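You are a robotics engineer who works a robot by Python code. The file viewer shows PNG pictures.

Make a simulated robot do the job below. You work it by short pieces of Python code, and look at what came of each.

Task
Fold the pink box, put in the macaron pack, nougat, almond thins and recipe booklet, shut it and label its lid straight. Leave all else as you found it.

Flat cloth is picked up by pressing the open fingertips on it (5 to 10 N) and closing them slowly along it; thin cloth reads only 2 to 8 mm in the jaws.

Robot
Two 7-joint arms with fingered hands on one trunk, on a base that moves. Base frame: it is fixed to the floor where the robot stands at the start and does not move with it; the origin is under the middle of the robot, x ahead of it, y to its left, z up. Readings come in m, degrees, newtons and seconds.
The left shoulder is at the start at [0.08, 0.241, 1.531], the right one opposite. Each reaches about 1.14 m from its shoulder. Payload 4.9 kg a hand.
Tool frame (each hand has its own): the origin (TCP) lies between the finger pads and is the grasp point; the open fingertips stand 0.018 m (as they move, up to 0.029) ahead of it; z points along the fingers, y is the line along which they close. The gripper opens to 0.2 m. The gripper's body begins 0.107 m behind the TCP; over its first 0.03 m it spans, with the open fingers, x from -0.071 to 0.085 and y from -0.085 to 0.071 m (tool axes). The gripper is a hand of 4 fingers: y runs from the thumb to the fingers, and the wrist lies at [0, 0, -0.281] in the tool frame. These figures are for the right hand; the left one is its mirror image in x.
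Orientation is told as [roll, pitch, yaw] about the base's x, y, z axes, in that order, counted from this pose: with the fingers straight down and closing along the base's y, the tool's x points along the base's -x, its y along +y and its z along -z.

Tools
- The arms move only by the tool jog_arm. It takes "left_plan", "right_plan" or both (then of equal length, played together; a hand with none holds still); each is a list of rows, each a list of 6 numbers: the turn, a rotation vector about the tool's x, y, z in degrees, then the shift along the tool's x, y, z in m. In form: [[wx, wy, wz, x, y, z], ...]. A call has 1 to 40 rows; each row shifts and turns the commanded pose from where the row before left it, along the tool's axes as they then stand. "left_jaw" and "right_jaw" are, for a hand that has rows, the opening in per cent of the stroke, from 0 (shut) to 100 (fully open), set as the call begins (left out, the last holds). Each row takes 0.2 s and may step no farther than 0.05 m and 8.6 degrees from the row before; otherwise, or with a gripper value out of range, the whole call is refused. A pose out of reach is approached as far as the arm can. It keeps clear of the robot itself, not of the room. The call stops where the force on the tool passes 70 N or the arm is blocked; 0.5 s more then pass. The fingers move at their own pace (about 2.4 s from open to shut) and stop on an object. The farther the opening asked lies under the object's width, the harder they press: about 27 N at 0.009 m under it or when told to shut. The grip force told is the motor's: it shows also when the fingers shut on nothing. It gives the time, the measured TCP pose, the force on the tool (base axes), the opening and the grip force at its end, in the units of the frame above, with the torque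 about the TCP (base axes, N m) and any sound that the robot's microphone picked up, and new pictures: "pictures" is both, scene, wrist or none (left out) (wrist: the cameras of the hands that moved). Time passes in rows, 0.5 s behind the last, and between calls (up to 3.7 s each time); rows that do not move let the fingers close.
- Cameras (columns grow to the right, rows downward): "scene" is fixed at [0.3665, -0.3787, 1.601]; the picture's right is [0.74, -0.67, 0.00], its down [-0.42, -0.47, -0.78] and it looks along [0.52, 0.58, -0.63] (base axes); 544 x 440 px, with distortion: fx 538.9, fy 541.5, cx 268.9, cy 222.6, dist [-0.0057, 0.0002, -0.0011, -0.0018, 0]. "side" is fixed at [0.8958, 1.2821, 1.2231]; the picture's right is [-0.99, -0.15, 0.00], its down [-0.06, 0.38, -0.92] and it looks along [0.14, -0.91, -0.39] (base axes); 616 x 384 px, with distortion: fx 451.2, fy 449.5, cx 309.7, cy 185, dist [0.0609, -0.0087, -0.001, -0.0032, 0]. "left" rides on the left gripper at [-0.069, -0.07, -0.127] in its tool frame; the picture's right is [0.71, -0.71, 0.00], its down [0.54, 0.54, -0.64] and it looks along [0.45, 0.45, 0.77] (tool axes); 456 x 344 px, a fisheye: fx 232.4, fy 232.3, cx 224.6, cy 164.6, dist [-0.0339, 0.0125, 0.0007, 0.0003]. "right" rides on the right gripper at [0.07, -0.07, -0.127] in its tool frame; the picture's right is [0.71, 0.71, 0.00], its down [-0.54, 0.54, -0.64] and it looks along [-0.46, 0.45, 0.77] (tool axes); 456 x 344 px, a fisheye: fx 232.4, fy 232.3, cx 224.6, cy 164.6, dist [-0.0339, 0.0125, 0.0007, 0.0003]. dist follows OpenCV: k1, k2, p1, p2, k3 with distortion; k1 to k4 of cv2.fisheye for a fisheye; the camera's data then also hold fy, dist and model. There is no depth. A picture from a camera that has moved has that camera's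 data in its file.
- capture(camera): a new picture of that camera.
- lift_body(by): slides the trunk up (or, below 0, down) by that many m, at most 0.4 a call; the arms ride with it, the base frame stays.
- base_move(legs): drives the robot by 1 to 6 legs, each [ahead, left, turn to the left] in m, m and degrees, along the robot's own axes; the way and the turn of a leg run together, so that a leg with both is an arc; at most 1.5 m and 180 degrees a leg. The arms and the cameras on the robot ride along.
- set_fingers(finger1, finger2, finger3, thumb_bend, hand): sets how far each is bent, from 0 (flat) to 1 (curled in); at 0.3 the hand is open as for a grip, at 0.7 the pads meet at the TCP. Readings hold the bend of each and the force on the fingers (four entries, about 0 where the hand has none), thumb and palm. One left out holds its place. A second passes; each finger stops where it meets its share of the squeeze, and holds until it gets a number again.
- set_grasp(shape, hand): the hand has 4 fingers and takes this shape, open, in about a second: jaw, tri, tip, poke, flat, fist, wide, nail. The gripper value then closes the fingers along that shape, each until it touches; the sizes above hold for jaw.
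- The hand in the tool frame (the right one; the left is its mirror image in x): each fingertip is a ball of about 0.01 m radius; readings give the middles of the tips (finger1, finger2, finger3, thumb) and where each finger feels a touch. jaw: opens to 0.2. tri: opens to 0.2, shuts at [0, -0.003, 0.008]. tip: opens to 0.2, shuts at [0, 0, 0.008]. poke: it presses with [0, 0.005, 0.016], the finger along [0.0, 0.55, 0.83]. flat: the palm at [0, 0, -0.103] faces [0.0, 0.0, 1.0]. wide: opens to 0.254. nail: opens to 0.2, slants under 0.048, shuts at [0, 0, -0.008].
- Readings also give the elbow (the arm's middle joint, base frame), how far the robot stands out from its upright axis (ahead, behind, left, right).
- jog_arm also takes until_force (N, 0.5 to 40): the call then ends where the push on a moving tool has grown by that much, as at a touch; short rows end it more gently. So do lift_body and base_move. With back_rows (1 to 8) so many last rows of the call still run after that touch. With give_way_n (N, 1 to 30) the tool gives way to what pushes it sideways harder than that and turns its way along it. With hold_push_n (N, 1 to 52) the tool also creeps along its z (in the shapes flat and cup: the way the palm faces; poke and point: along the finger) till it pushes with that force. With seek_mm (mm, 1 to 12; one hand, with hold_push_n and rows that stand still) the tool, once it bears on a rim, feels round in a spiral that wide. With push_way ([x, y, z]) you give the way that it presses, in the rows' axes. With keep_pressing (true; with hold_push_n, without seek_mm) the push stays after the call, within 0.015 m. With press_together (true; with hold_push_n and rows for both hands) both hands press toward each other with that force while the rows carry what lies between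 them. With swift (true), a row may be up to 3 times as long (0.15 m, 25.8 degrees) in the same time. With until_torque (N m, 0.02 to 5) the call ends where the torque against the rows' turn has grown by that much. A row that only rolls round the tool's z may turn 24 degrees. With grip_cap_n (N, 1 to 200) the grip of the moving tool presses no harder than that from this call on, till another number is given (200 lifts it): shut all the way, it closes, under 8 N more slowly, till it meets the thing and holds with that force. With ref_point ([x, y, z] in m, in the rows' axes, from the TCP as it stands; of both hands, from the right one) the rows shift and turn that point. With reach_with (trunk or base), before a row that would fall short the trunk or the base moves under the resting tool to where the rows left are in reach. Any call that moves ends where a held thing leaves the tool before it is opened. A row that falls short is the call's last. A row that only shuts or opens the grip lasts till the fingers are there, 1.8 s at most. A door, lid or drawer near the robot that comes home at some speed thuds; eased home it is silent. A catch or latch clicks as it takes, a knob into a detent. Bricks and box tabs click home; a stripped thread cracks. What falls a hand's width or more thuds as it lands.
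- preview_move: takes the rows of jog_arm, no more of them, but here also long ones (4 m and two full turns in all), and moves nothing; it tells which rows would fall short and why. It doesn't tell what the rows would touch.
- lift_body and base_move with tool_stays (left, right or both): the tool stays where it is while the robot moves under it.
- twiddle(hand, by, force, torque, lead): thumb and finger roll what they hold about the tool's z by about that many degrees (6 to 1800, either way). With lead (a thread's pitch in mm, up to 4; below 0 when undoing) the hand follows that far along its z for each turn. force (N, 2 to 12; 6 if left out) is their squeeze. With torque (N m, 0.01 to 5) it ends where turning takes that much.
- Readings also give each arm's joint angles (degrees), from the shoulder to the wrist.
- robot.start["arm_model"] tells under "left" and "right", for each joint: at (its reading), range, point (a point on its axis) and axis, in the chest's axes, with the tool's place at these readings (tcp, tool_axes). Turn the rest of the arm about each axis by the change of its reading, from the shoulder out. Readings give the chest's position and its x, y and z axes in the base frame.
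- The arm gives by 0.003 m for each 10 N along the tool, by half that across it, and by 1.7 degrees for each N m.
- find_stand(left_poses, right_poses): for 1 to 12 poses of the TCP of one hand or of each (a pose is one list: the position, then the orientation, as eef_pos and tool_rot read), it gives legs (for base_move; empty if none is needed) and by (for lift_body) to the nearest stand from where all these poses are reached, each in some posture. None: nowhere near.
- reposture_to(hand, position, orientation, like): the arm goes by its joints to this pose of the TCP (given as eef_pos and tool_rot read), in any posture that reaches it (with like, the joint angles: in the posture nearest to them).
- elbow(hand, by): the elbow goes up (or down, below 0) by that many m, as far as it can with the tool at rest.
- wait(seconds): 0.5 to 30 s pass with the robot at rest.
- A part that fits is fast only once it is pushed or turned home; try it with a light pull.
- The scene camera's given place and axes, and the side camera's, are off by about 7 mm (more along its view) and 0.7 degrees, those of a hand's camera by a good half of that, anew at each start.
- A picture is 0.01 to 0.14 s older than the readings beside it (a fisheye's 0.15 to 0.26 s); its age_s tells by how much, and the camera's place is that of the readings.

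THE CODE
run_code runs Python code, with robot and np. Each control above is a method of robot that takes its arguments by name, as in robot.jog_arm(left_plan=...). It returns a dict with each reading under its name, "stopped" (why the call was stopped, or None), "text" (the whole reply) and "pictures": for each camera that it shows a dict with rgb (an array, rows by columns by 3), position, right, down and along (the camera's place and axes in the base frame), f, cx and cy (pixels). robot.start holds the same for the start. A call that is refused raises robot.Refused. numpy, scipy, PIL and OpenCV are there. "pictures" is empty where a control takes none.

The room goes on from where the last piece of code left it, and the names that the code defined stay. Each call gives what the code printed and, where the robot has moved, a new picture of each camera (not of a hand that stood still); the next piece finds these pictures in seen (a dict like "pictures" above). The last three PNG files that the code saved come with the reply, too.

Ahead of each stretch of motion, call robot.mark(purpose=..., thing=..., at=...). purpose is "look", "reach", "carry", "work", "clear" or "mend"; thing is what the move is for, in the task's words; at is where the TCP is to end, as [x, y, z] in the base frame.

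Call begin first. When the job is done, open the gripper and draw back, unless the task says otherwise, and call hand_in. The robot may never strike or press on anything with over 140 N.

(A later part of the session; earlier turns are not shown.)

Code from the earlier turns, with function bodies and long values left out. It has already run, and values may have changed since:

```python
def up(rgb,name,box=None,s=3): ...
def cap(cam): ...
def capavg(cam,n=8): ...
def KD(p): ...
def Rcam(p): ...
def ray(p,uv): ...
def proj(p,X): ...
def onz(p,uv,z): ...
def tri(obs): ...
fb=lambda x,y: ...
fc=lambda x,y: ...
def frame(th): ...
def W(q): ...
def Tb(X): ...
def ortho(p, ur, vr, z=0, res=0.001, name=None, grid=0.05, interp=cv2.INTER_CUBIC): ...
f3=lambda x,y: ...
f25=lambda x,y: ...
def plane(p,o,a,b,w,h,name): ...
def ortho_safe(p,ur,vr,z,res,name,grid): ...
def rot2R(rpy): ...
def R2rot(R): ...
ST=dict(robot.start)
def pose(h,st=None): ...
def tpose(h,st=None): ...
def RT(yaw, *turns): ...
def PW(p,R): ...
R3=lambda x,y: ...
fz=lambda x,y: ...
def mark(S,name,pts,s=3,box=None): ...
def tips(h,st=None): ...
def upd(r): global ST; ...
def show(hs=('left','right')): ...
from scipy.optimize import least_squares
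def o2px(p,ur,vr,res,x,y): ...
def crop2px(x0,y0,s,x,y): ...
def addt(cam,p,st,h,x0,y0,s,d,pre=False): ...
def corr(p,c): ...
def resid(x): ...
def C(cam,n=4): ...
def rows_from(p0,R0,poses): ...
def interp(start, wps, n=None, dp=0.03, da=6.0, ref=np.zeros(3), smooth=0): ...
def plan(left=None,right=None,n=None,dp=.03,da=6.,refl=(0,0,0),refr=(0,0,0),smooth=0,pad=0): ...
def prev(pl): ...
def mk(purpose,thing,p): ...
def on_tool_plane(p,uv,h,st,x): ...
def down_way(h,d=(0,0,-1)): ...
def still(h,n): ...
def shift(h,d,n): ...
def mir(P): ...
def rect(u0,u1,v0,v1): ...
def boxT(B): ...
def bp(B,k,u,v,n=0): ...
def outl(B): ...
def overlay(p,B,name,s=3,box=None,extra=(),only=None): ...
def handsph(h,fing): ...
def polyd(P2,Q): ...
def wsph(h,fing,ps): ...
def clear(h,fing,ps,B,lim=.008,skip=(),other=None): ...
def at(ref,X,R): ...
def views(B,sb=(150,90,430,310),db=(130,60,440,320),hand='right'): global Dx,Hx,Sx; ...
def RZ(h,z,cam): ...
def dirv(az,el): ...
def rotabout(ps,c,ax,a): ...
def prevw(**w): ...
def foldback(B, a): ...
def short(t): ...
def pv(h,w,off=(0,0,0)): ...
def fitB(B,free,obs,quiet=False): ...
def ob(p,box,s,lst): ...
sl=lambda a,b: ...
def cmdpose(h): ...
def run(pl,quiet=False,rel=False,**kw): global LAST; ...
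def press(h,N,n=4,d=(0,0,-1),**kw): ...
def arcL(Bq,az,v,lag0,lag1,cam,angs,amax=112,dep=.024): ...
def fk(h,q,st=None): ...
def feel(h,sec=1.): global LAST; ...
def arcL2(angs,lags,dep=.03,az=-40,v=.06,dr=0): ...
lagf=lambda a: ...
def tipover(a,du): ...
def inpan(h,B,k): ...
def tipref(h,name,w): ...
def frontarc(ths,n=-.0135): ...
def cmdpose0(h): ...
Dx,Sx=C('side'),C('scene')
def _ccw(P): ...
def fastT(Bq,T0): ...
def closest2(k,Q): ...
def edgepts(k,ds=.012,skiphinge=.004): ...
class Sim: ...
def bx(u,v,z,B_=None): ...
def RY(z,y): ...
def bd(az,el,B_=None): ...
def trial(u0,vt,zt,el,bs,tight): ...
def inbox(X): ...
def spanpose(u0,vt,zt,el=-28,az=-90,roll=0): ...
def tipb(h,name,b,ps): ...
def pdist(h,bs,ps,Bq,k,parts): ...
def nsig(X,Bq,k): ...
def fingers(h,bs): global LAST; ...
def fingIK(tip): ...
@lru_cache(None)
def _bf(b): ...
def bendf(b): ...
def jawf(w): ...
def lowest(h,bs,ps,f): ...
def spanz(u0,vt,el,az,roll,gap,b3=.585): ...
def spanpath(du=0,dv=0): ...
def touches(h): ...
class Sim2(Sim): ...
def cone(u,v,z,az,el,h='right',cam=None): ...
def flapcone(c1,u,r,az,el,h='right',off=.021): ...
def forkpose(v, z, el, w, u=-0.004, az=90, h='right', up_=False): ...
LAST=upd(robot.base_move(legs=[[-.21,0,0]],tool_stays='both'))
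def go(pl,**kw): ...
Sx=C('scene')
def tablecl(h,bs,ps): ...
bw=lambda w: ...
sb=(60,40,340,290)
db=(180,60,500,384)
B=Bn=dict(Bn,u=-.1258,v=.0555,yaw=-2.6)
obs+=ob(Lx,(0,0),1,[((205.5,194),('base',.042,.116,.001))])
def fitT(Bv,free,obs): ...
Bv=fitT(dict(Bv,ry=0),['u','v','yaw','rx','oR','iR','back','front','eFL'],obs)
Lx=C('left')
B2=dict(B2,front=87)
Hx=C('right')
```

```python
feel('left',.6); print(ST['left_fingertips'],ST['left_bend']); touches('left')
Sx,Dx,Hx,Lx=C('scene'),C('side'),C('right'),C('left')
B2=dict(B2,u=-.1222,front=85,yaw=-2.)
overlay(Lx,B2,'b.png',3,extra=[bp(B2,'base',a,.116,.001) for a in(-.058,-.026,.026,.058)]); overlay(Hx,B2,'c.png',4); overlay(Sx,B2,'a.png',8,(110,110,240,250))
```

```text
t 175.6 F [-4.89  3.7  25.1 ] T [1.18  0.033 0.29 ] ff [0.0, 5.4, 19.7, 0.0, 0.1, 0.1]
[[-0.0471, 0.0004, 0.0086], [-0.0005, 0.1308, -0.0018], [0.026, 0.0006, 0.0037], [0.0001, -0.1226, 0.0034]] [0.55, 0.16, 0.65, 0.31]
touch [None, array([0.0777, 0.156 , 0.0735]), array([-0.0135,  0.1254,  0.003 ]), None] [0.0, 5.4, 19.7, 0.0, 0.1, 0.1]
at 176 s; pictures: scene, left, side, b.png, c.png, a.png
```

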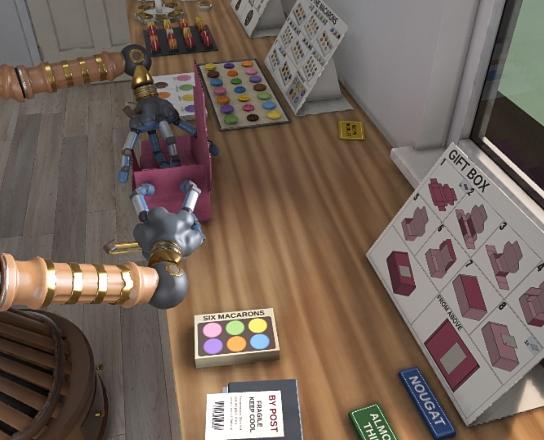

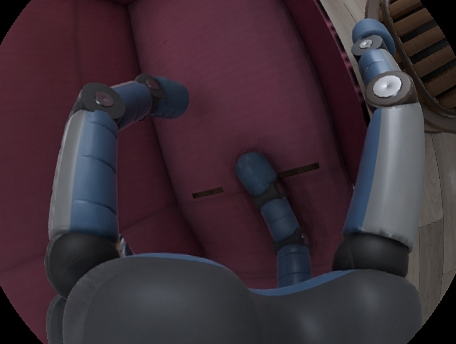

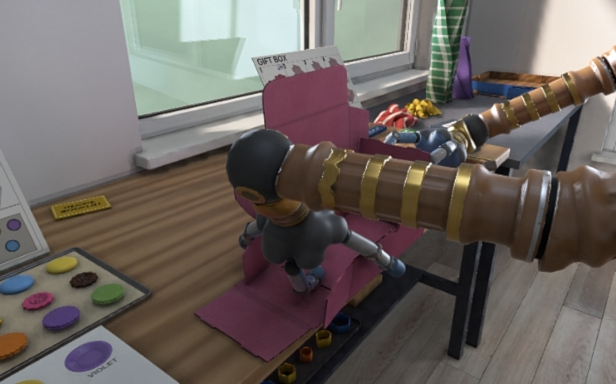

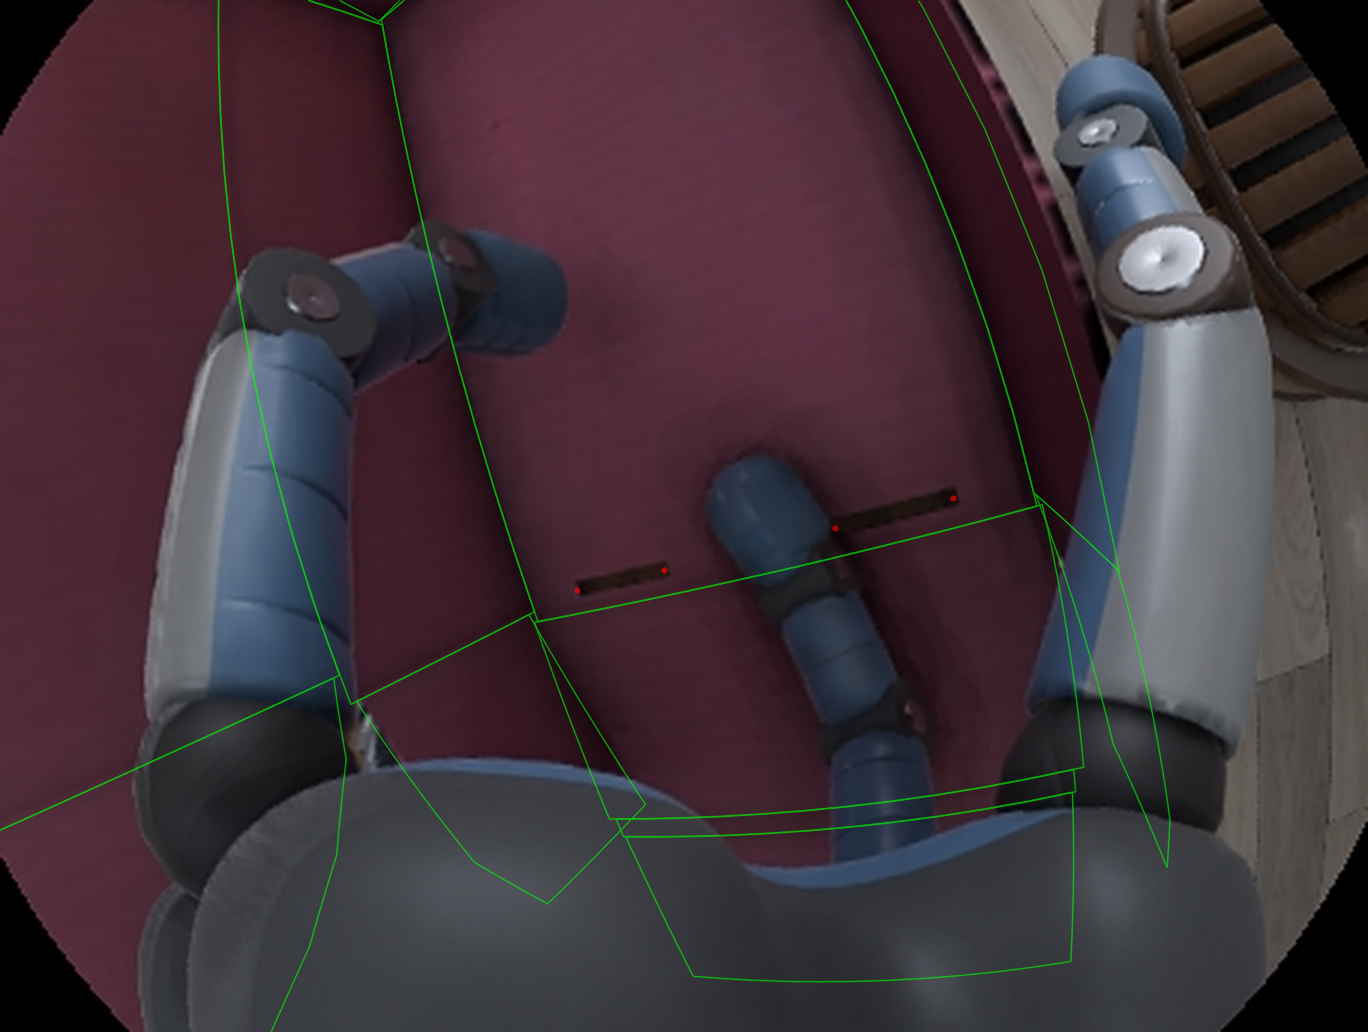

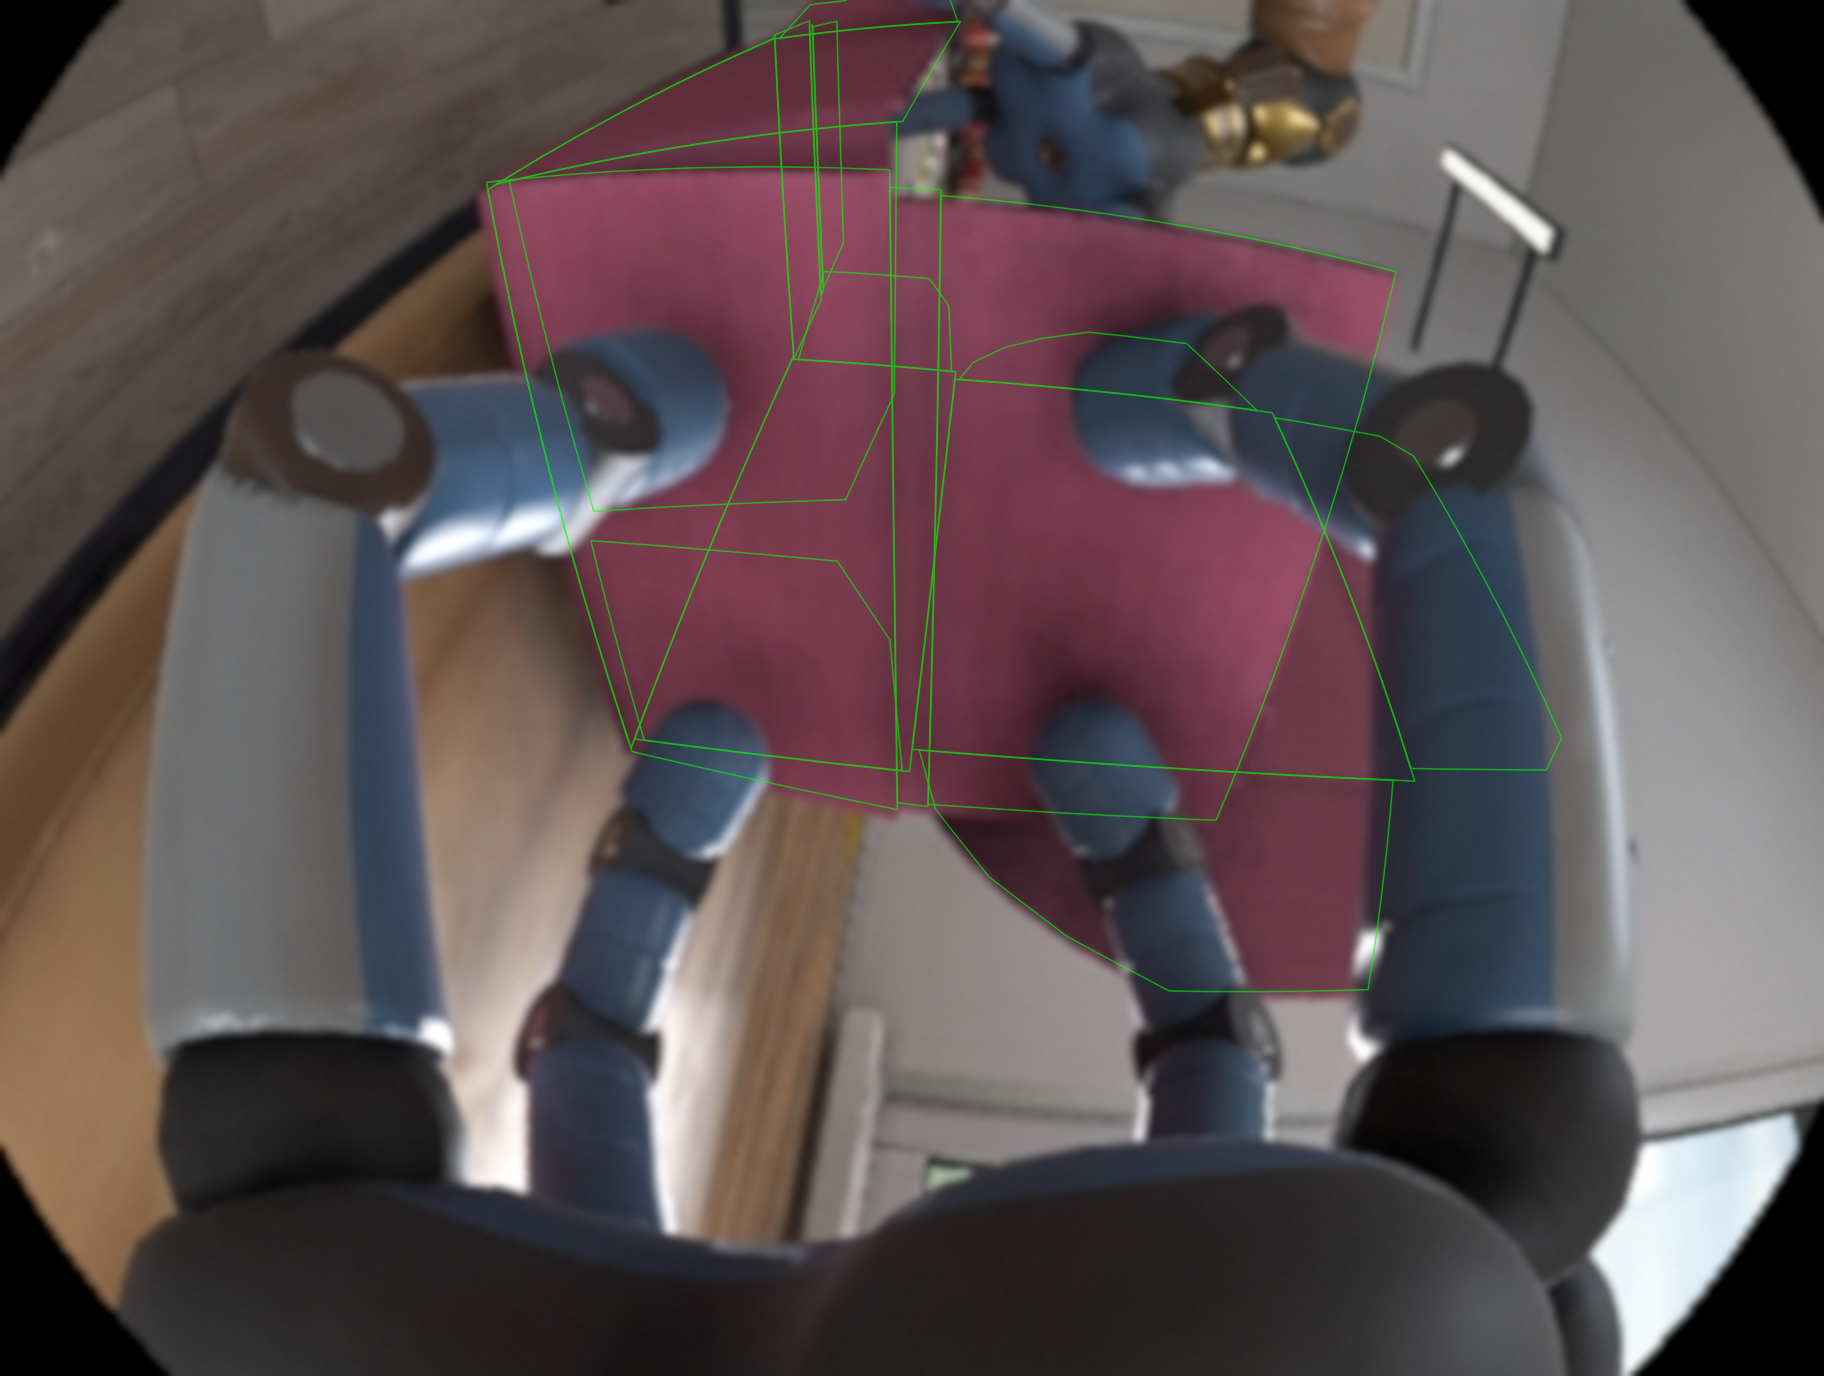

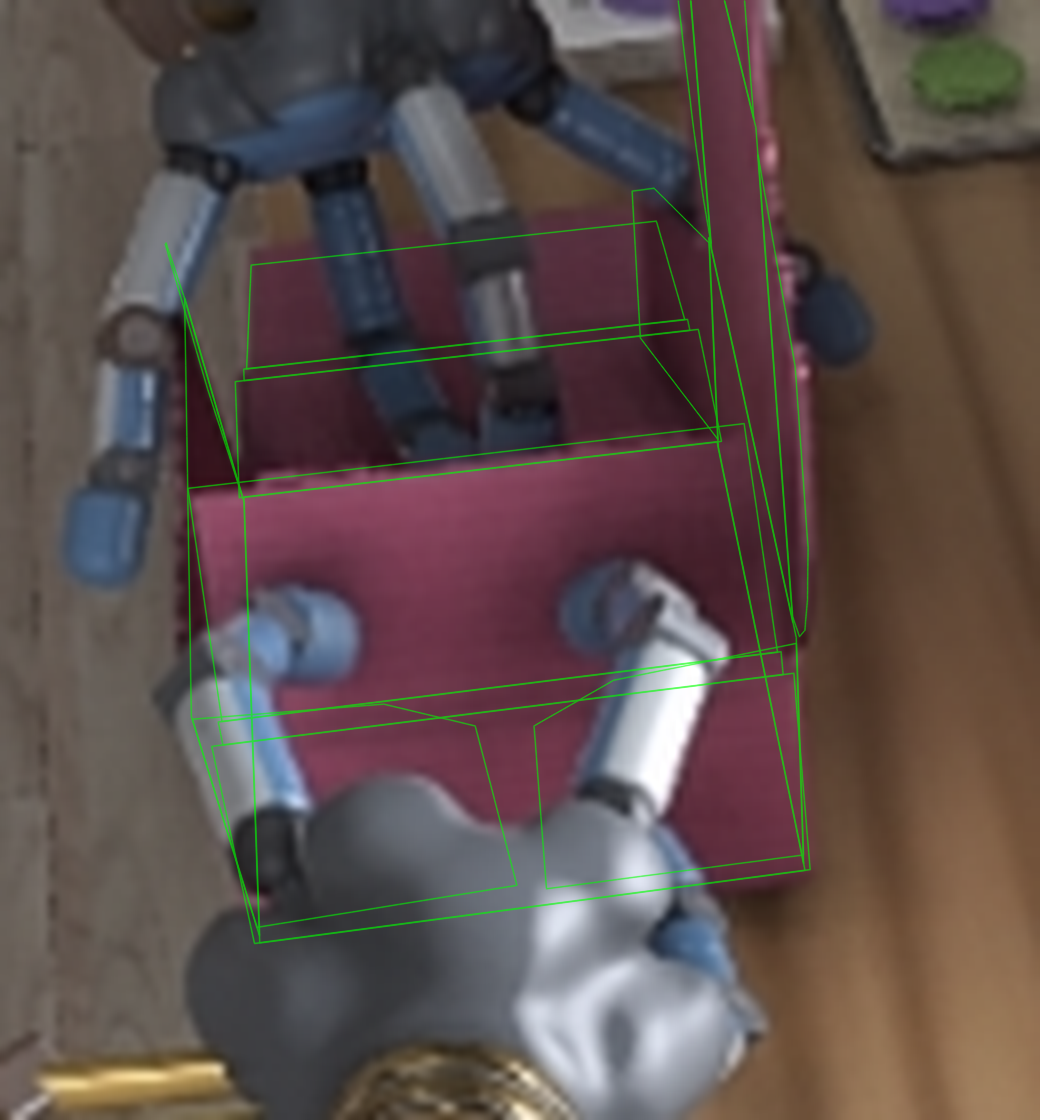

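```python
feel('left',1.5); print(ST['left_fingertips'],ST['left_bend']); touches('left')
```

```text
t 177.1 F [-4.64  4.29 24.4 ] T [1.198 0.042 0.28 ] ff [0.1, 5.4, 19.9, 0.0, 0.1, 0.1]
[[-0.0471, 0.0004, 0.0086], [-0.0005, 0.1308, -0.0018], [0.026, 0.0006, 0.0037], [0.0001, -0.1226, 0.0034]] [0.55, 0.16, 0.65, 0.31]
touch [None, array([0.0773, 0.1565, 0.0737]), array([-0.0134,  0.1252,  0.0023]), None] [0.1, 5.4, 19.9, 0.0, 0.1, 0.1]
at 177 s; pictures: scene, side
```

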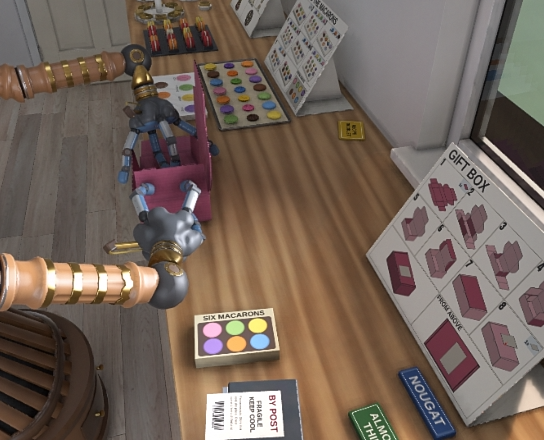

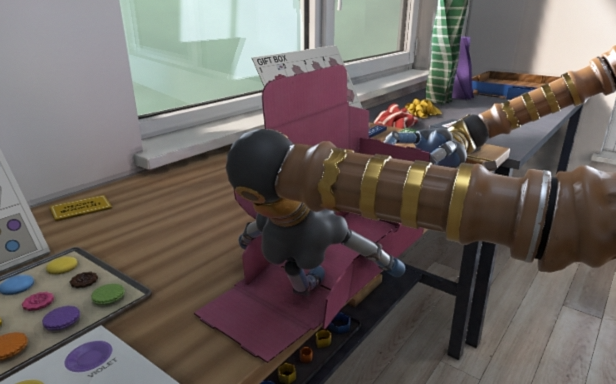

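```python
B=Bn=dict(Bn,u=-.1218,v=.055,yaw=-1.9,front=82,back=86,eFR=88,eBR=88); T0=boxT(B)['base']
fk2=[forkpose(.146,.056,-10,.085,az=88)]+[forkpose(v,z,el,.085) for v,z,el in((.140,.055,-20),(.138,.053,-32),(.1375,.051,-45),(.1375,.049,-58),(.1375,.047,-70),(.1375,.044,-84))]
pl=plan(right=fk2,dp=.012,da=5); print(len(pl['right']))
mk('work','pink box (roll the right inner wall in)',fk2[-1][0])
go(pl,rel=True); touches('left'); touches('right'); print(inbox(Tb(tips('right'))).round(4),LAST.get('sound'))
Bv=dict(Bn,oR=89,tR=88,iR=42); views(Bv,sb=(90,90,260,260),db=(280,110,500,330),hand='right')
```

```text
17
t 181.0 right p [-0.1282 -0.0451  0.0579] err [0.9 0.7 2. ] 0.2 F [ 1.  -0.   2.2] w 0.0853 ff [2.2, 0.1, 0.5, 0.1, 0.1, 0.0] q [18.6, 81.6, -135.5, 90.3, 78.8, -39.4, 36.5]
touch [None, array([0.0741, 0.1545, 0.0738]), array([-0.0147,  0.1259,  0.0026]), None] [0.0, 4.4, 20.3, 0.1, 0.1, 0.1]
touch [array([-0.0439, -0.066 ,  0.0416]), None, array([ 0.034 , -0.128 ,  0.0461]), None] [2.2, 0.1, 0.5, 0.1, 0.1, 0.0]
[[-0.0403 -0.0625  0.0538]
 [ 0.0342 -0.0634  0.0528]
 [ 0.0352 -0.1373  0.0463]
 [-0.0403 -0.1356  0.0463]] None
at 181 s; pictures: scene, right, side, a.png, b.png, c.png
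```

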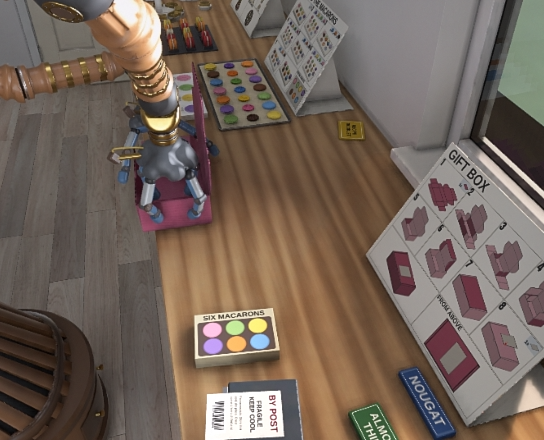

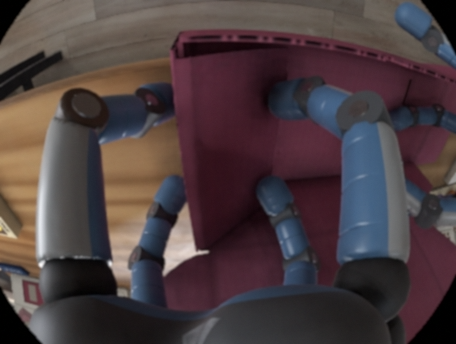

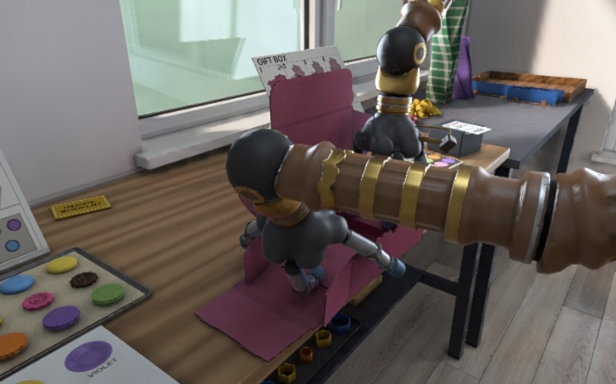

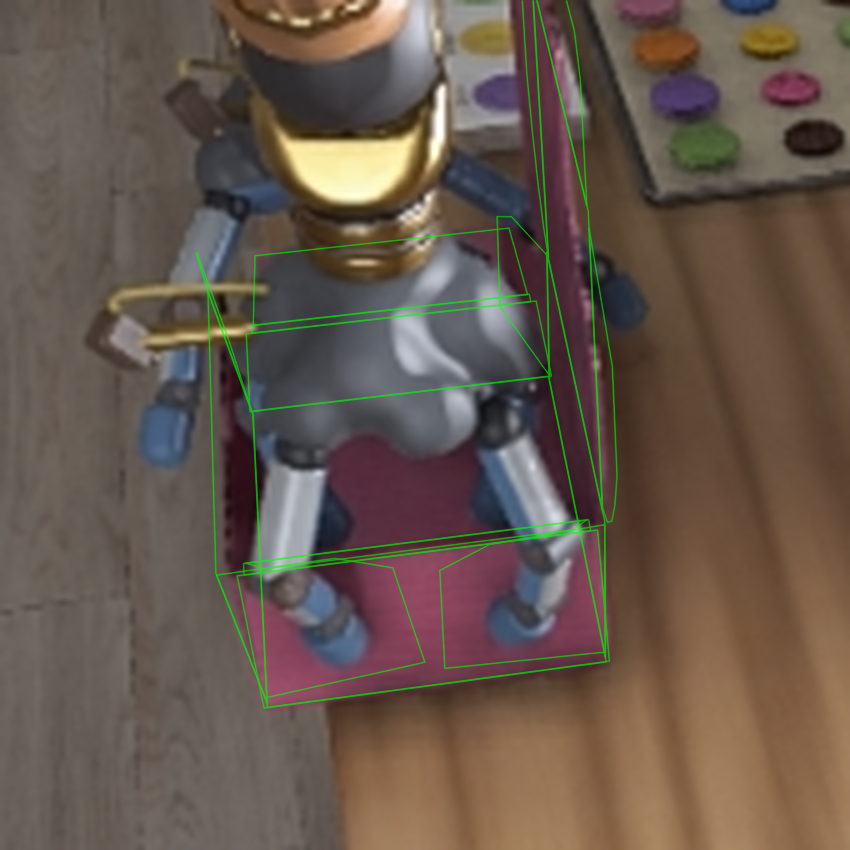

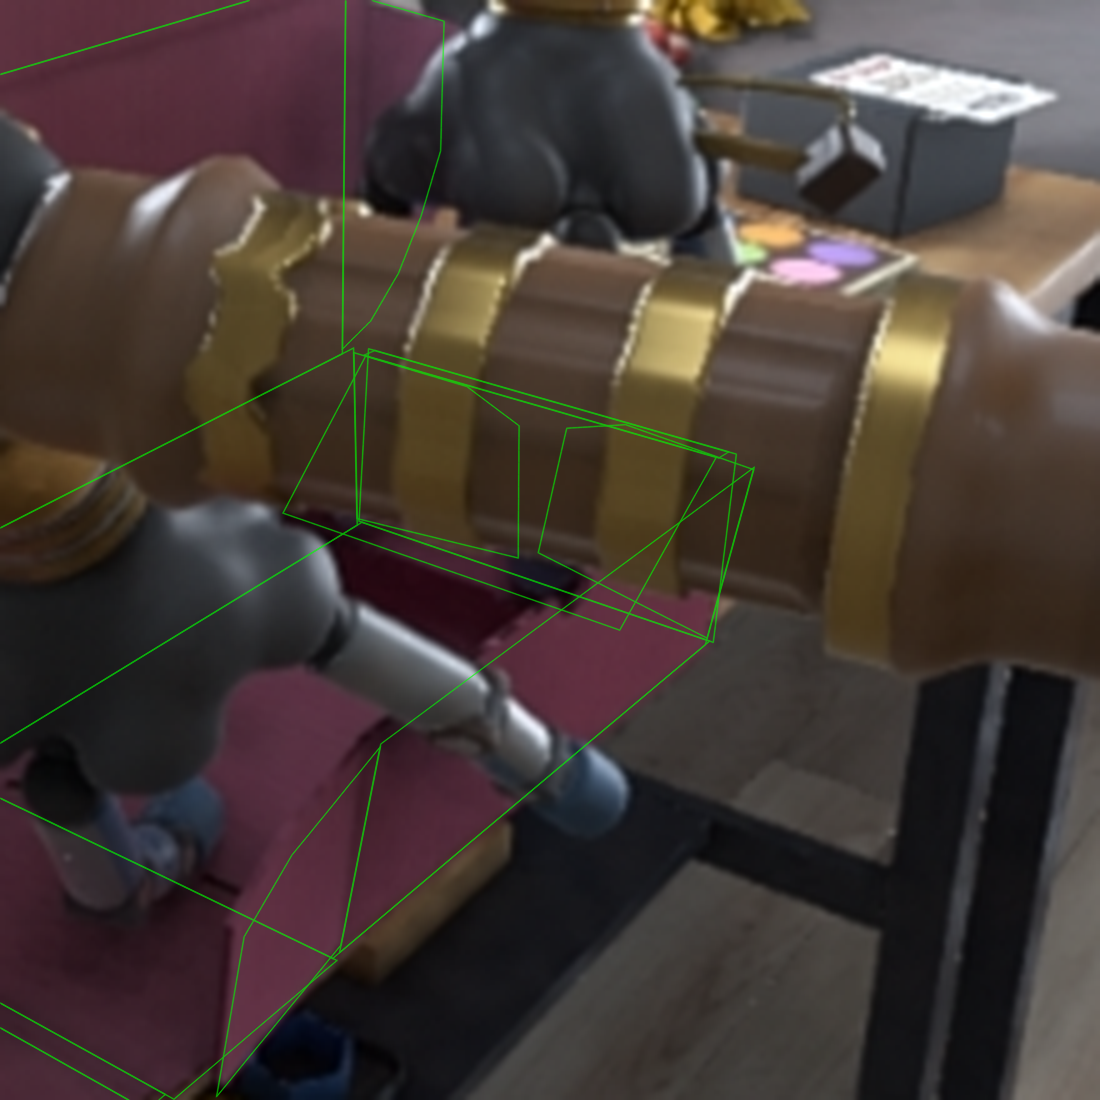

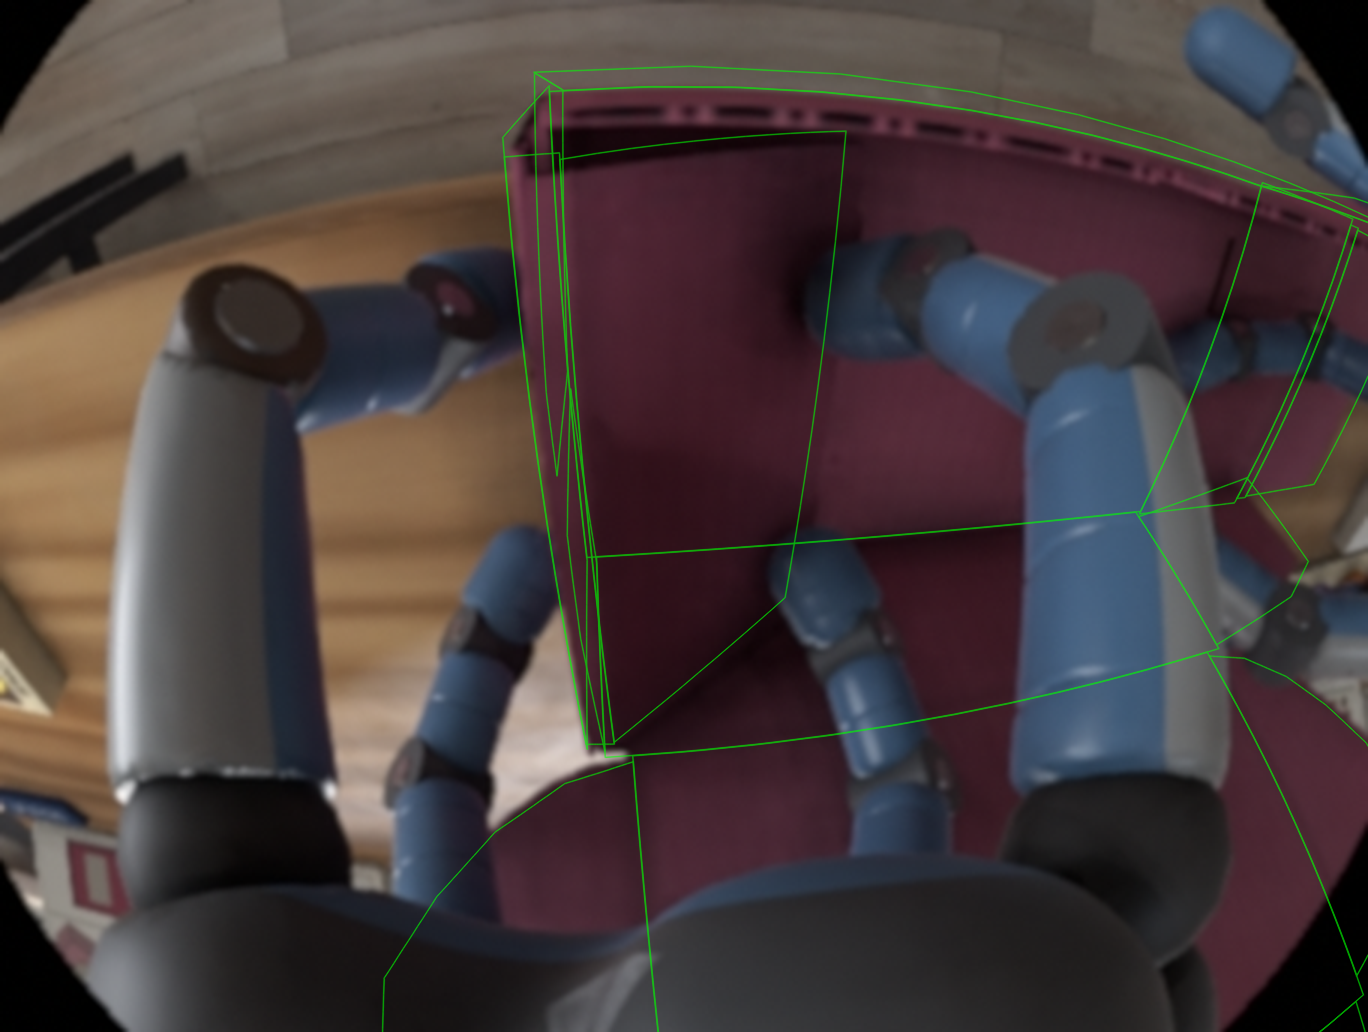

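```python
def snd(): 
    print('sound',[l for l in LAST['text'].split('\n') if 'sound' in l])
mk('work','pink box (press the right inner wall home)',forkpose(.1365,.04,-88,.022)[0])
for w,z,el in((.06,.043,-86),(.04,.042,-87)):
    ps=forkpose(.1368,z,el,w); go({'right':[ps,ps]},right_jaw=w*500); snd(); touches('right')
Hx=C('right'); overlay(Hx,dict(Bn,oR=89,tR=89,iR=68,front=85),'c.png',3)
```

```text
t 181.9 right p [-0.1298 -0.0522  0.0503] err [-0.4  1.4 -2.7] 0.2 F [-0.7  2.3  0.7] w 0.0758 ff [1.6, 0.5, 0.0, 0.0, 0.0, 0.0] q [19.4, 79.9, -134.4, 89.7, 77.0, -42.1, 36.3]
sound []
touch [array([-0.0392, -0.0794,  0.0333]), array([ 0.0285, -0.08  ,  0.0346]), None, None] [1.6, 0.5, 0.0, 0.0, 0.0, 0.0]
t 182.7 right p [-0.128  -0.0602  0.0527] err [1.6 0.3 1.6] 0.5 F [-0.9  3.1  1.1] w 0.0765 ff [1.4, 1.2, 0.0, 0.1, 0.0, 0.1] q [20.4, 79.3, -133.4, 90.0, 75.6, -44.8, 37.0]
sound []
touch [array([-0.0364, -0.0869,  0.0362]), array([ 0.0303, -0.0876,  0.0362]), None, None] [1.4, 1.2, 0.0, 0.1, 0.0, 0.1]
at 183 s; pictures: scene, right, side, c.png
```

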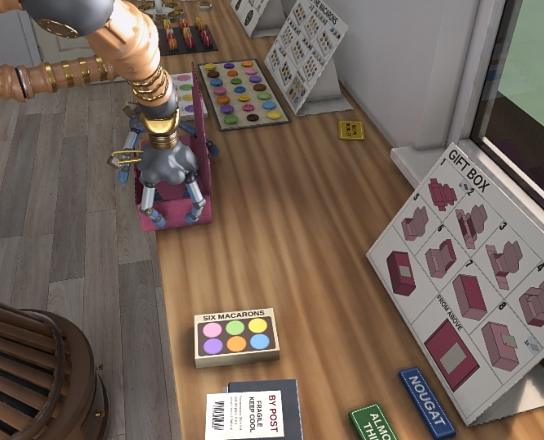

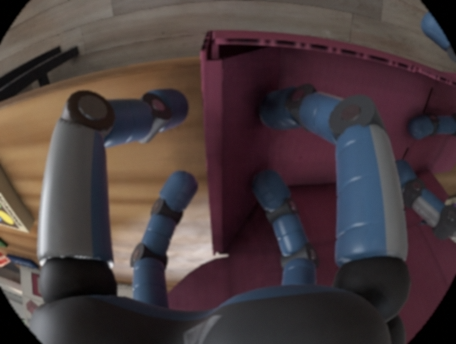

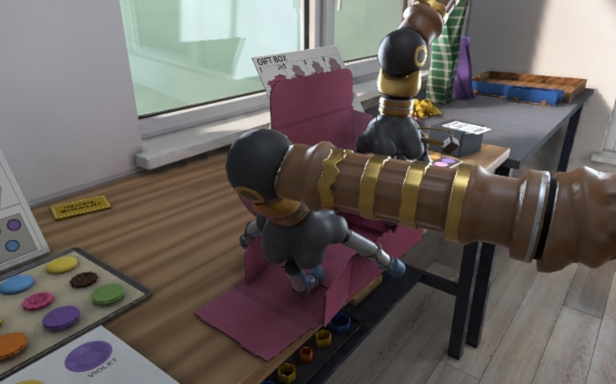

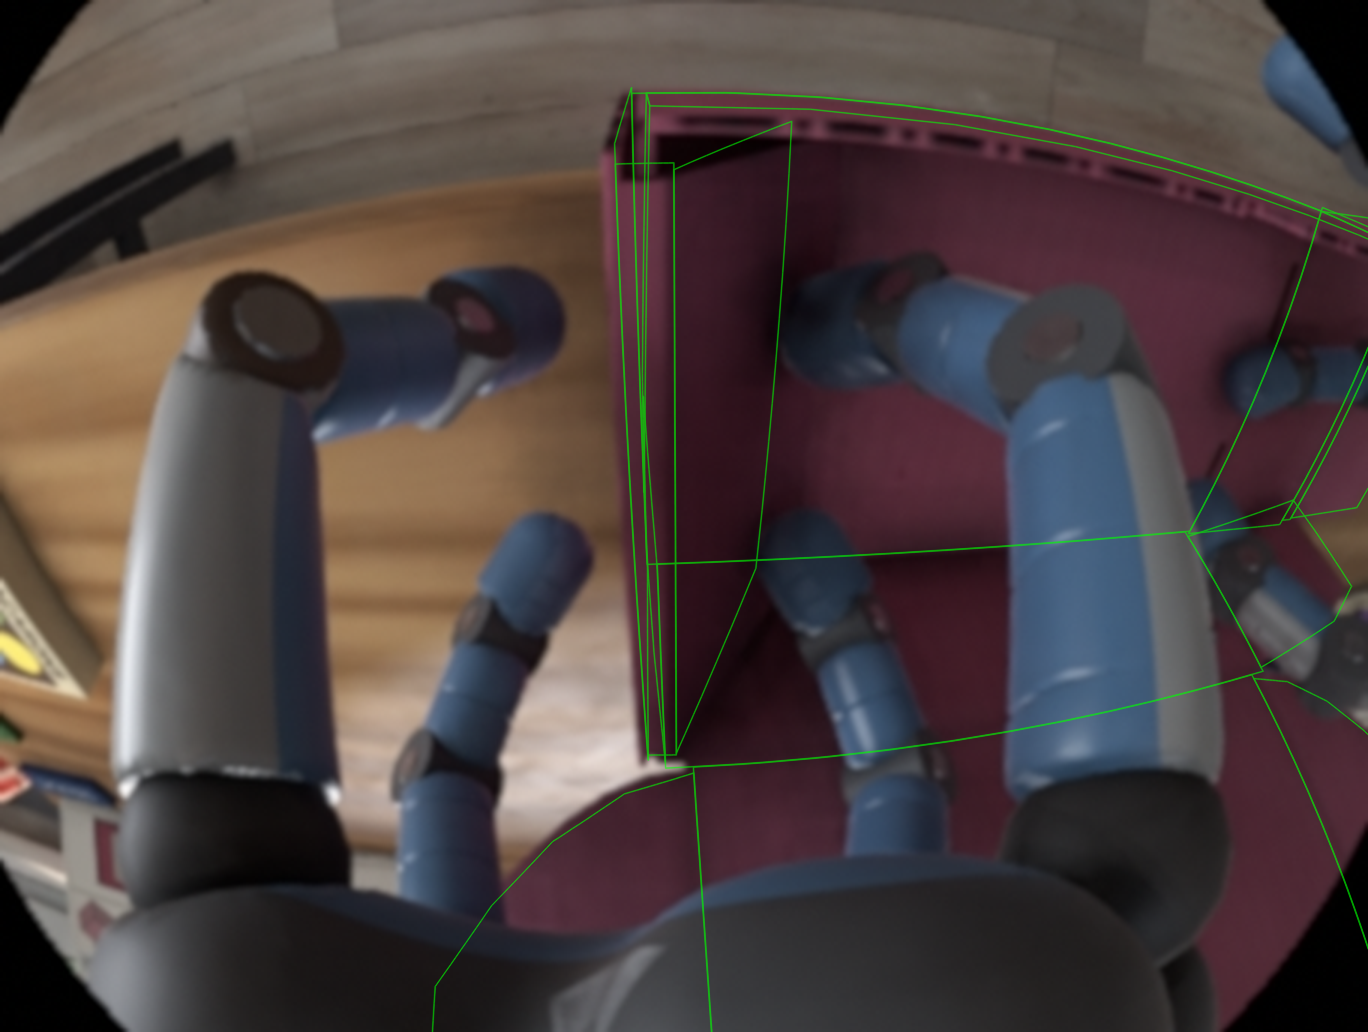

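```python
print(ST['right_fingertips'],ST['right_bend'],ST['right_finger_force'])
feel('right',1.); print(ST['right_fingertips'],ST['right_bend'],ST['right_finger_force'],ST['right_grip_width']); print(inbox(Tb(tips('right'))).round(4))
```

```text
[[0.0437, 0.0015, 0.007], [0.0012, 0.0443, 0.0074], [-0.045, 0.0001, 0.0068], [-0.0002, -0.0455, 0.0067]] [0.56, 0.57, 0.57, 0.55] 5.4
t 186.1 F [0.87 2.99 1.2 ] T [ 0.06  -0.047  0.03 ] ff [1.1, 1.2, 0.1, 0.1, 0.0, 0.0]
[[0.0437, 0.0015, 0.007], [0.0012, 0.0443, 0.0074], [-0.045, 0.0001, 0.0068], [-0.0002, -0.0455, 0.0067]] [0.57, 0.57, 0.57, 0.55] 5.2 0.0765
[[-0.0322 -0.0829  0.0469]
 [ 0.0281 -0.0831  0.0468]
 [ 0.0291 -0.147   0.0443]
 [-0.0349 -0.1471  0.0441]]
at 186 s; pictures: scene, side
```

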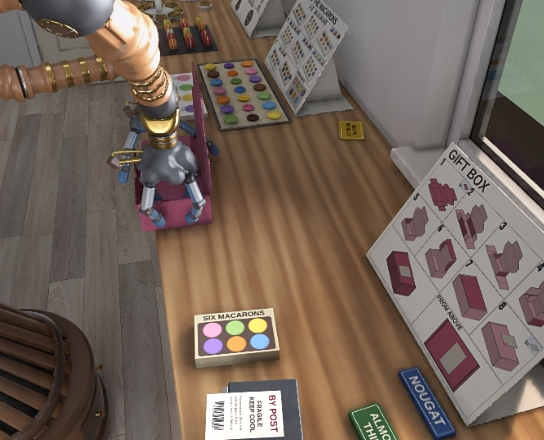

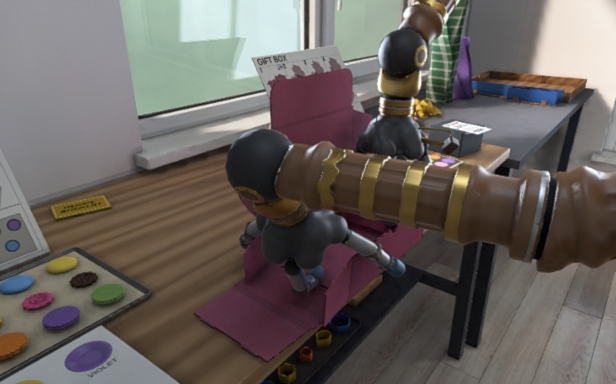

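```python
ps=forkpose(.1365,.041,-88,.024); print(inbox(ps[0]),inbox(tpose('right')[0]))
go({'right':[ps]*6},right_jaw=0,grip_cap_n=24); print(LAST['text'].split('\n')[-3:]); touches('right'); print(inbox(Tb(tips('right'))).round(4),ST['right_finger_force'])
print([ (k,v) for k,v in LAST.items() if 'sound' in k or 'heard' in k])
Hx=C('right'); overlay(Hx,dict(Bn,oR=89,tR=89,iR=88,front=85),'c.png',3)
```

```text
[-0.004  -0.1209  0.0496] [-0.0026 -0.1154  0.0525]
t 189.5 right p [-0.1322 -0.067   0.0497] err [-2.4 -1.3  0.1] 0.5 F [-0.4  1.5  1.5] w 0.0765 ff [1.5, 0.5, 0.0, 0.1, 0.0, 0.0] q [21.1, 78.5, -132.7, 89.8, 75.6, -46.3, 35.2]
['stands out: [0.743, 0.3, 0.373, 0.459]', 'chest position: [0.3712, 0.8221, 1.5304]', 'chest axes: [[0.8786, -0.4775, -0.002], [0.4775, 0.8786, 0.0002], [0.0017, -0.0011, 1.0]]']
touch [array([-0.0388, -0.0949,  0.0334]), array([ 0.0262, -0.0957,  0.0326]), None, None] [1.5, 0.5, 0.0, 0.1, 0.0, 0.0]
[[-0.0364 -0.0903  0.044 ]
 [ 0.0239 -0.0896  0.0433]
 [ 0.0257 -0.1535  0.0416]
 [-0.0382 -0.1545  0.042 ]] 5.3
[]
at 190 s; pictures: scene, right, side, c.png
```

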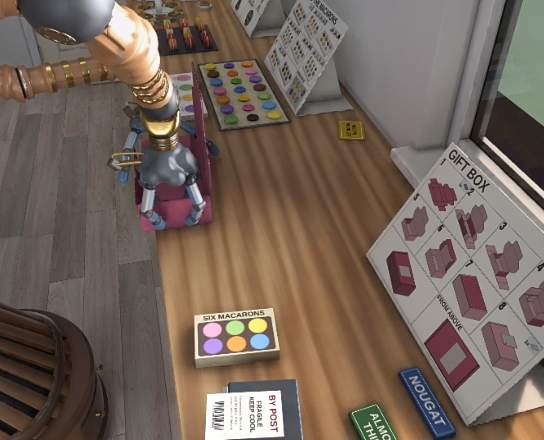

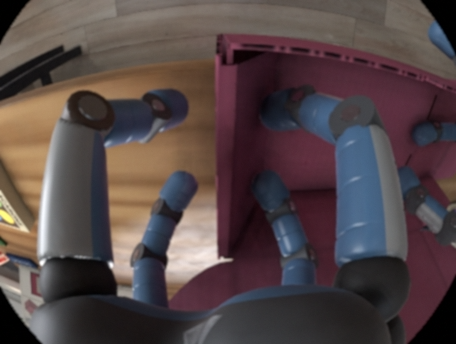

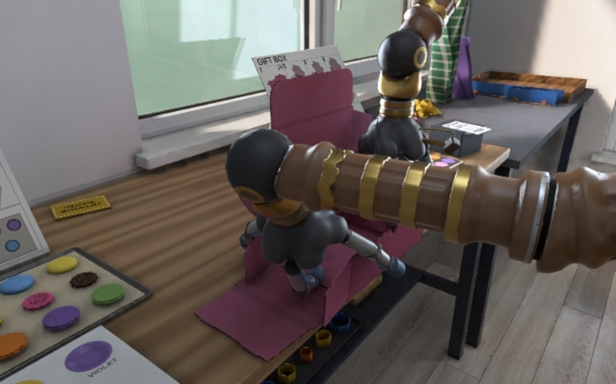

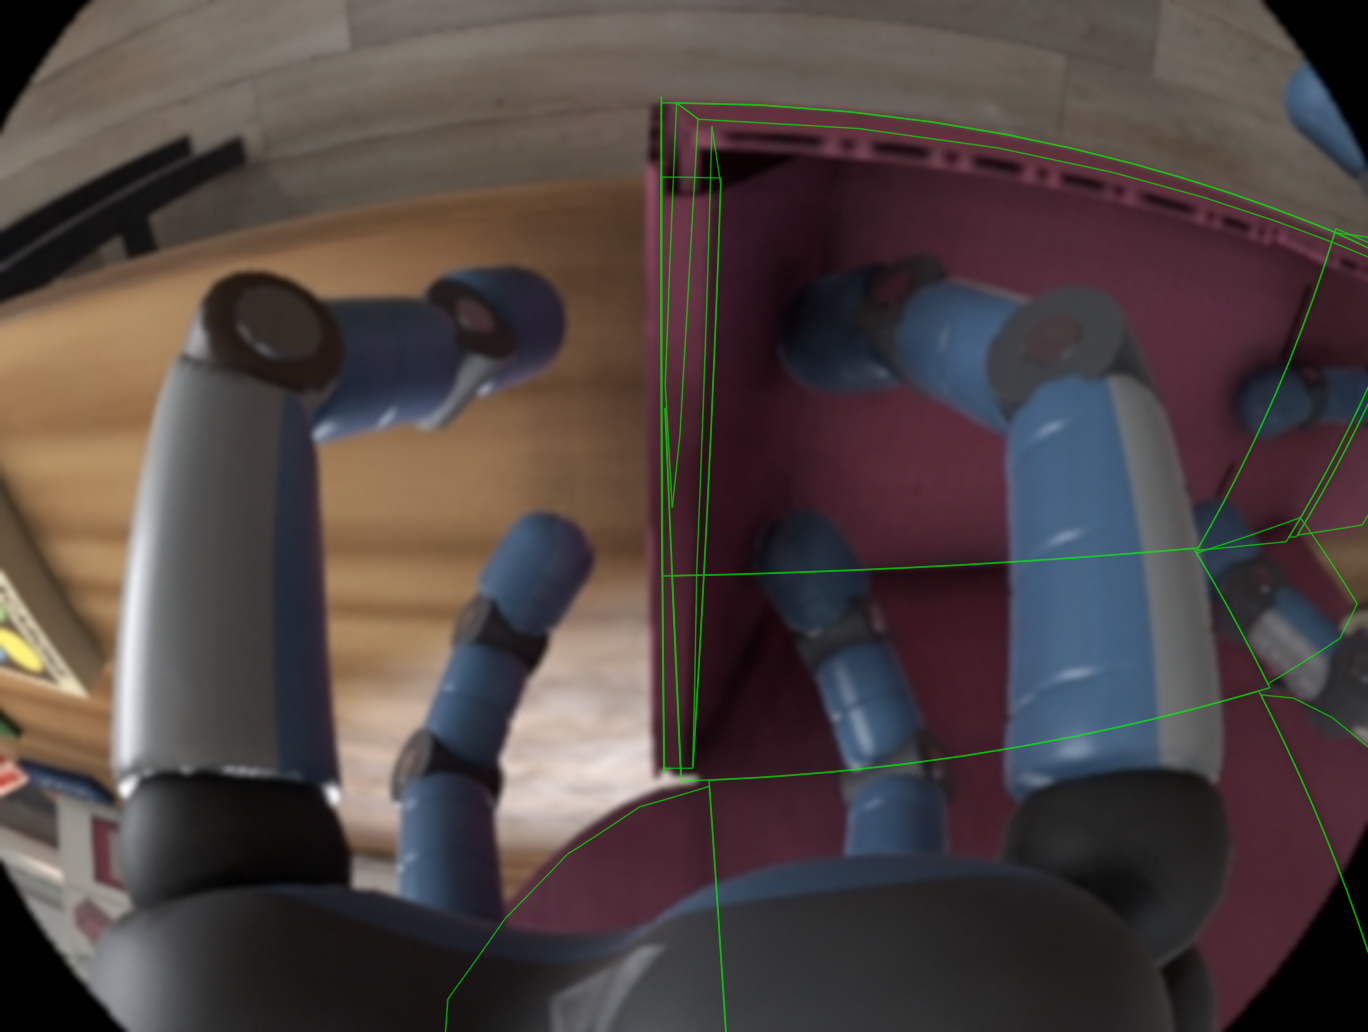

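```python
def heard(): print([l for l in LAST['text'].split('\n') if any(w in l.lower() for w in('sound','click','heard','thud'))])
fingers('right',[.675,.675,.675,.675]); heard(); touches('right')
feel('right',1.); heard(); touches('right'); print(ST['right_bend'],inbox(Tb(tips('right'))).round(4))
Hx=C('right'); overlay(Hx,dict(Bn,oR=89,tR=89,iR=90,front=87),'c.png',3)
```

```text
t 193.0 [0.58, 0.58, 0.61, 0.66] ff [1.7, 1.0, 0.0, 0.1, 0.4, 0.0] F [0.5 2.6 1.2] sound None tips(box)
 [[-0.0342 -0.0943  0.0418]
 [ 0.0228 -0.0939  0.0429]
 [ 0.0146 -0.1419  0.0386]
 [-0.0205 -0.1369  0.0408]]
[]
touch [array([-0.0361, -0.0992,  0.0357]), array([ 0.0224, -0.1014,  0.0378]), None, array([-0.0199, -0.1274,  0.041 ])] [1.7, 1.0, 0.0, 0.1, 0.4, 0.0]
t 194.0 F [-0.12  1.88  2.1 ] T [0.065 0.047 0.02 ] ff [1.6, 0.9, 0.1, 0.0, 0.5, 0.0]
[]
touch [array([-0.0362, -0.101 ,  0.0353]), array([ 0.0232, -0.1016,  0.0374]), None, array([-0.0206, -0.1278,  0.0409])] [1.6, 0.9, 0.1, 0.0, 0.5, 0.0]
[0.58, 0.58, 0.62, 0.66] [[-0.0343 -0.0944  0.0418]
 [ 0.0228 -0.094   0.0429]
 [ 0.0145 -0.1421  0.0386]
 [-0.0206 -0.1371  0.0408]]
at 194 s; pictures: scene, right, side, c.png
```

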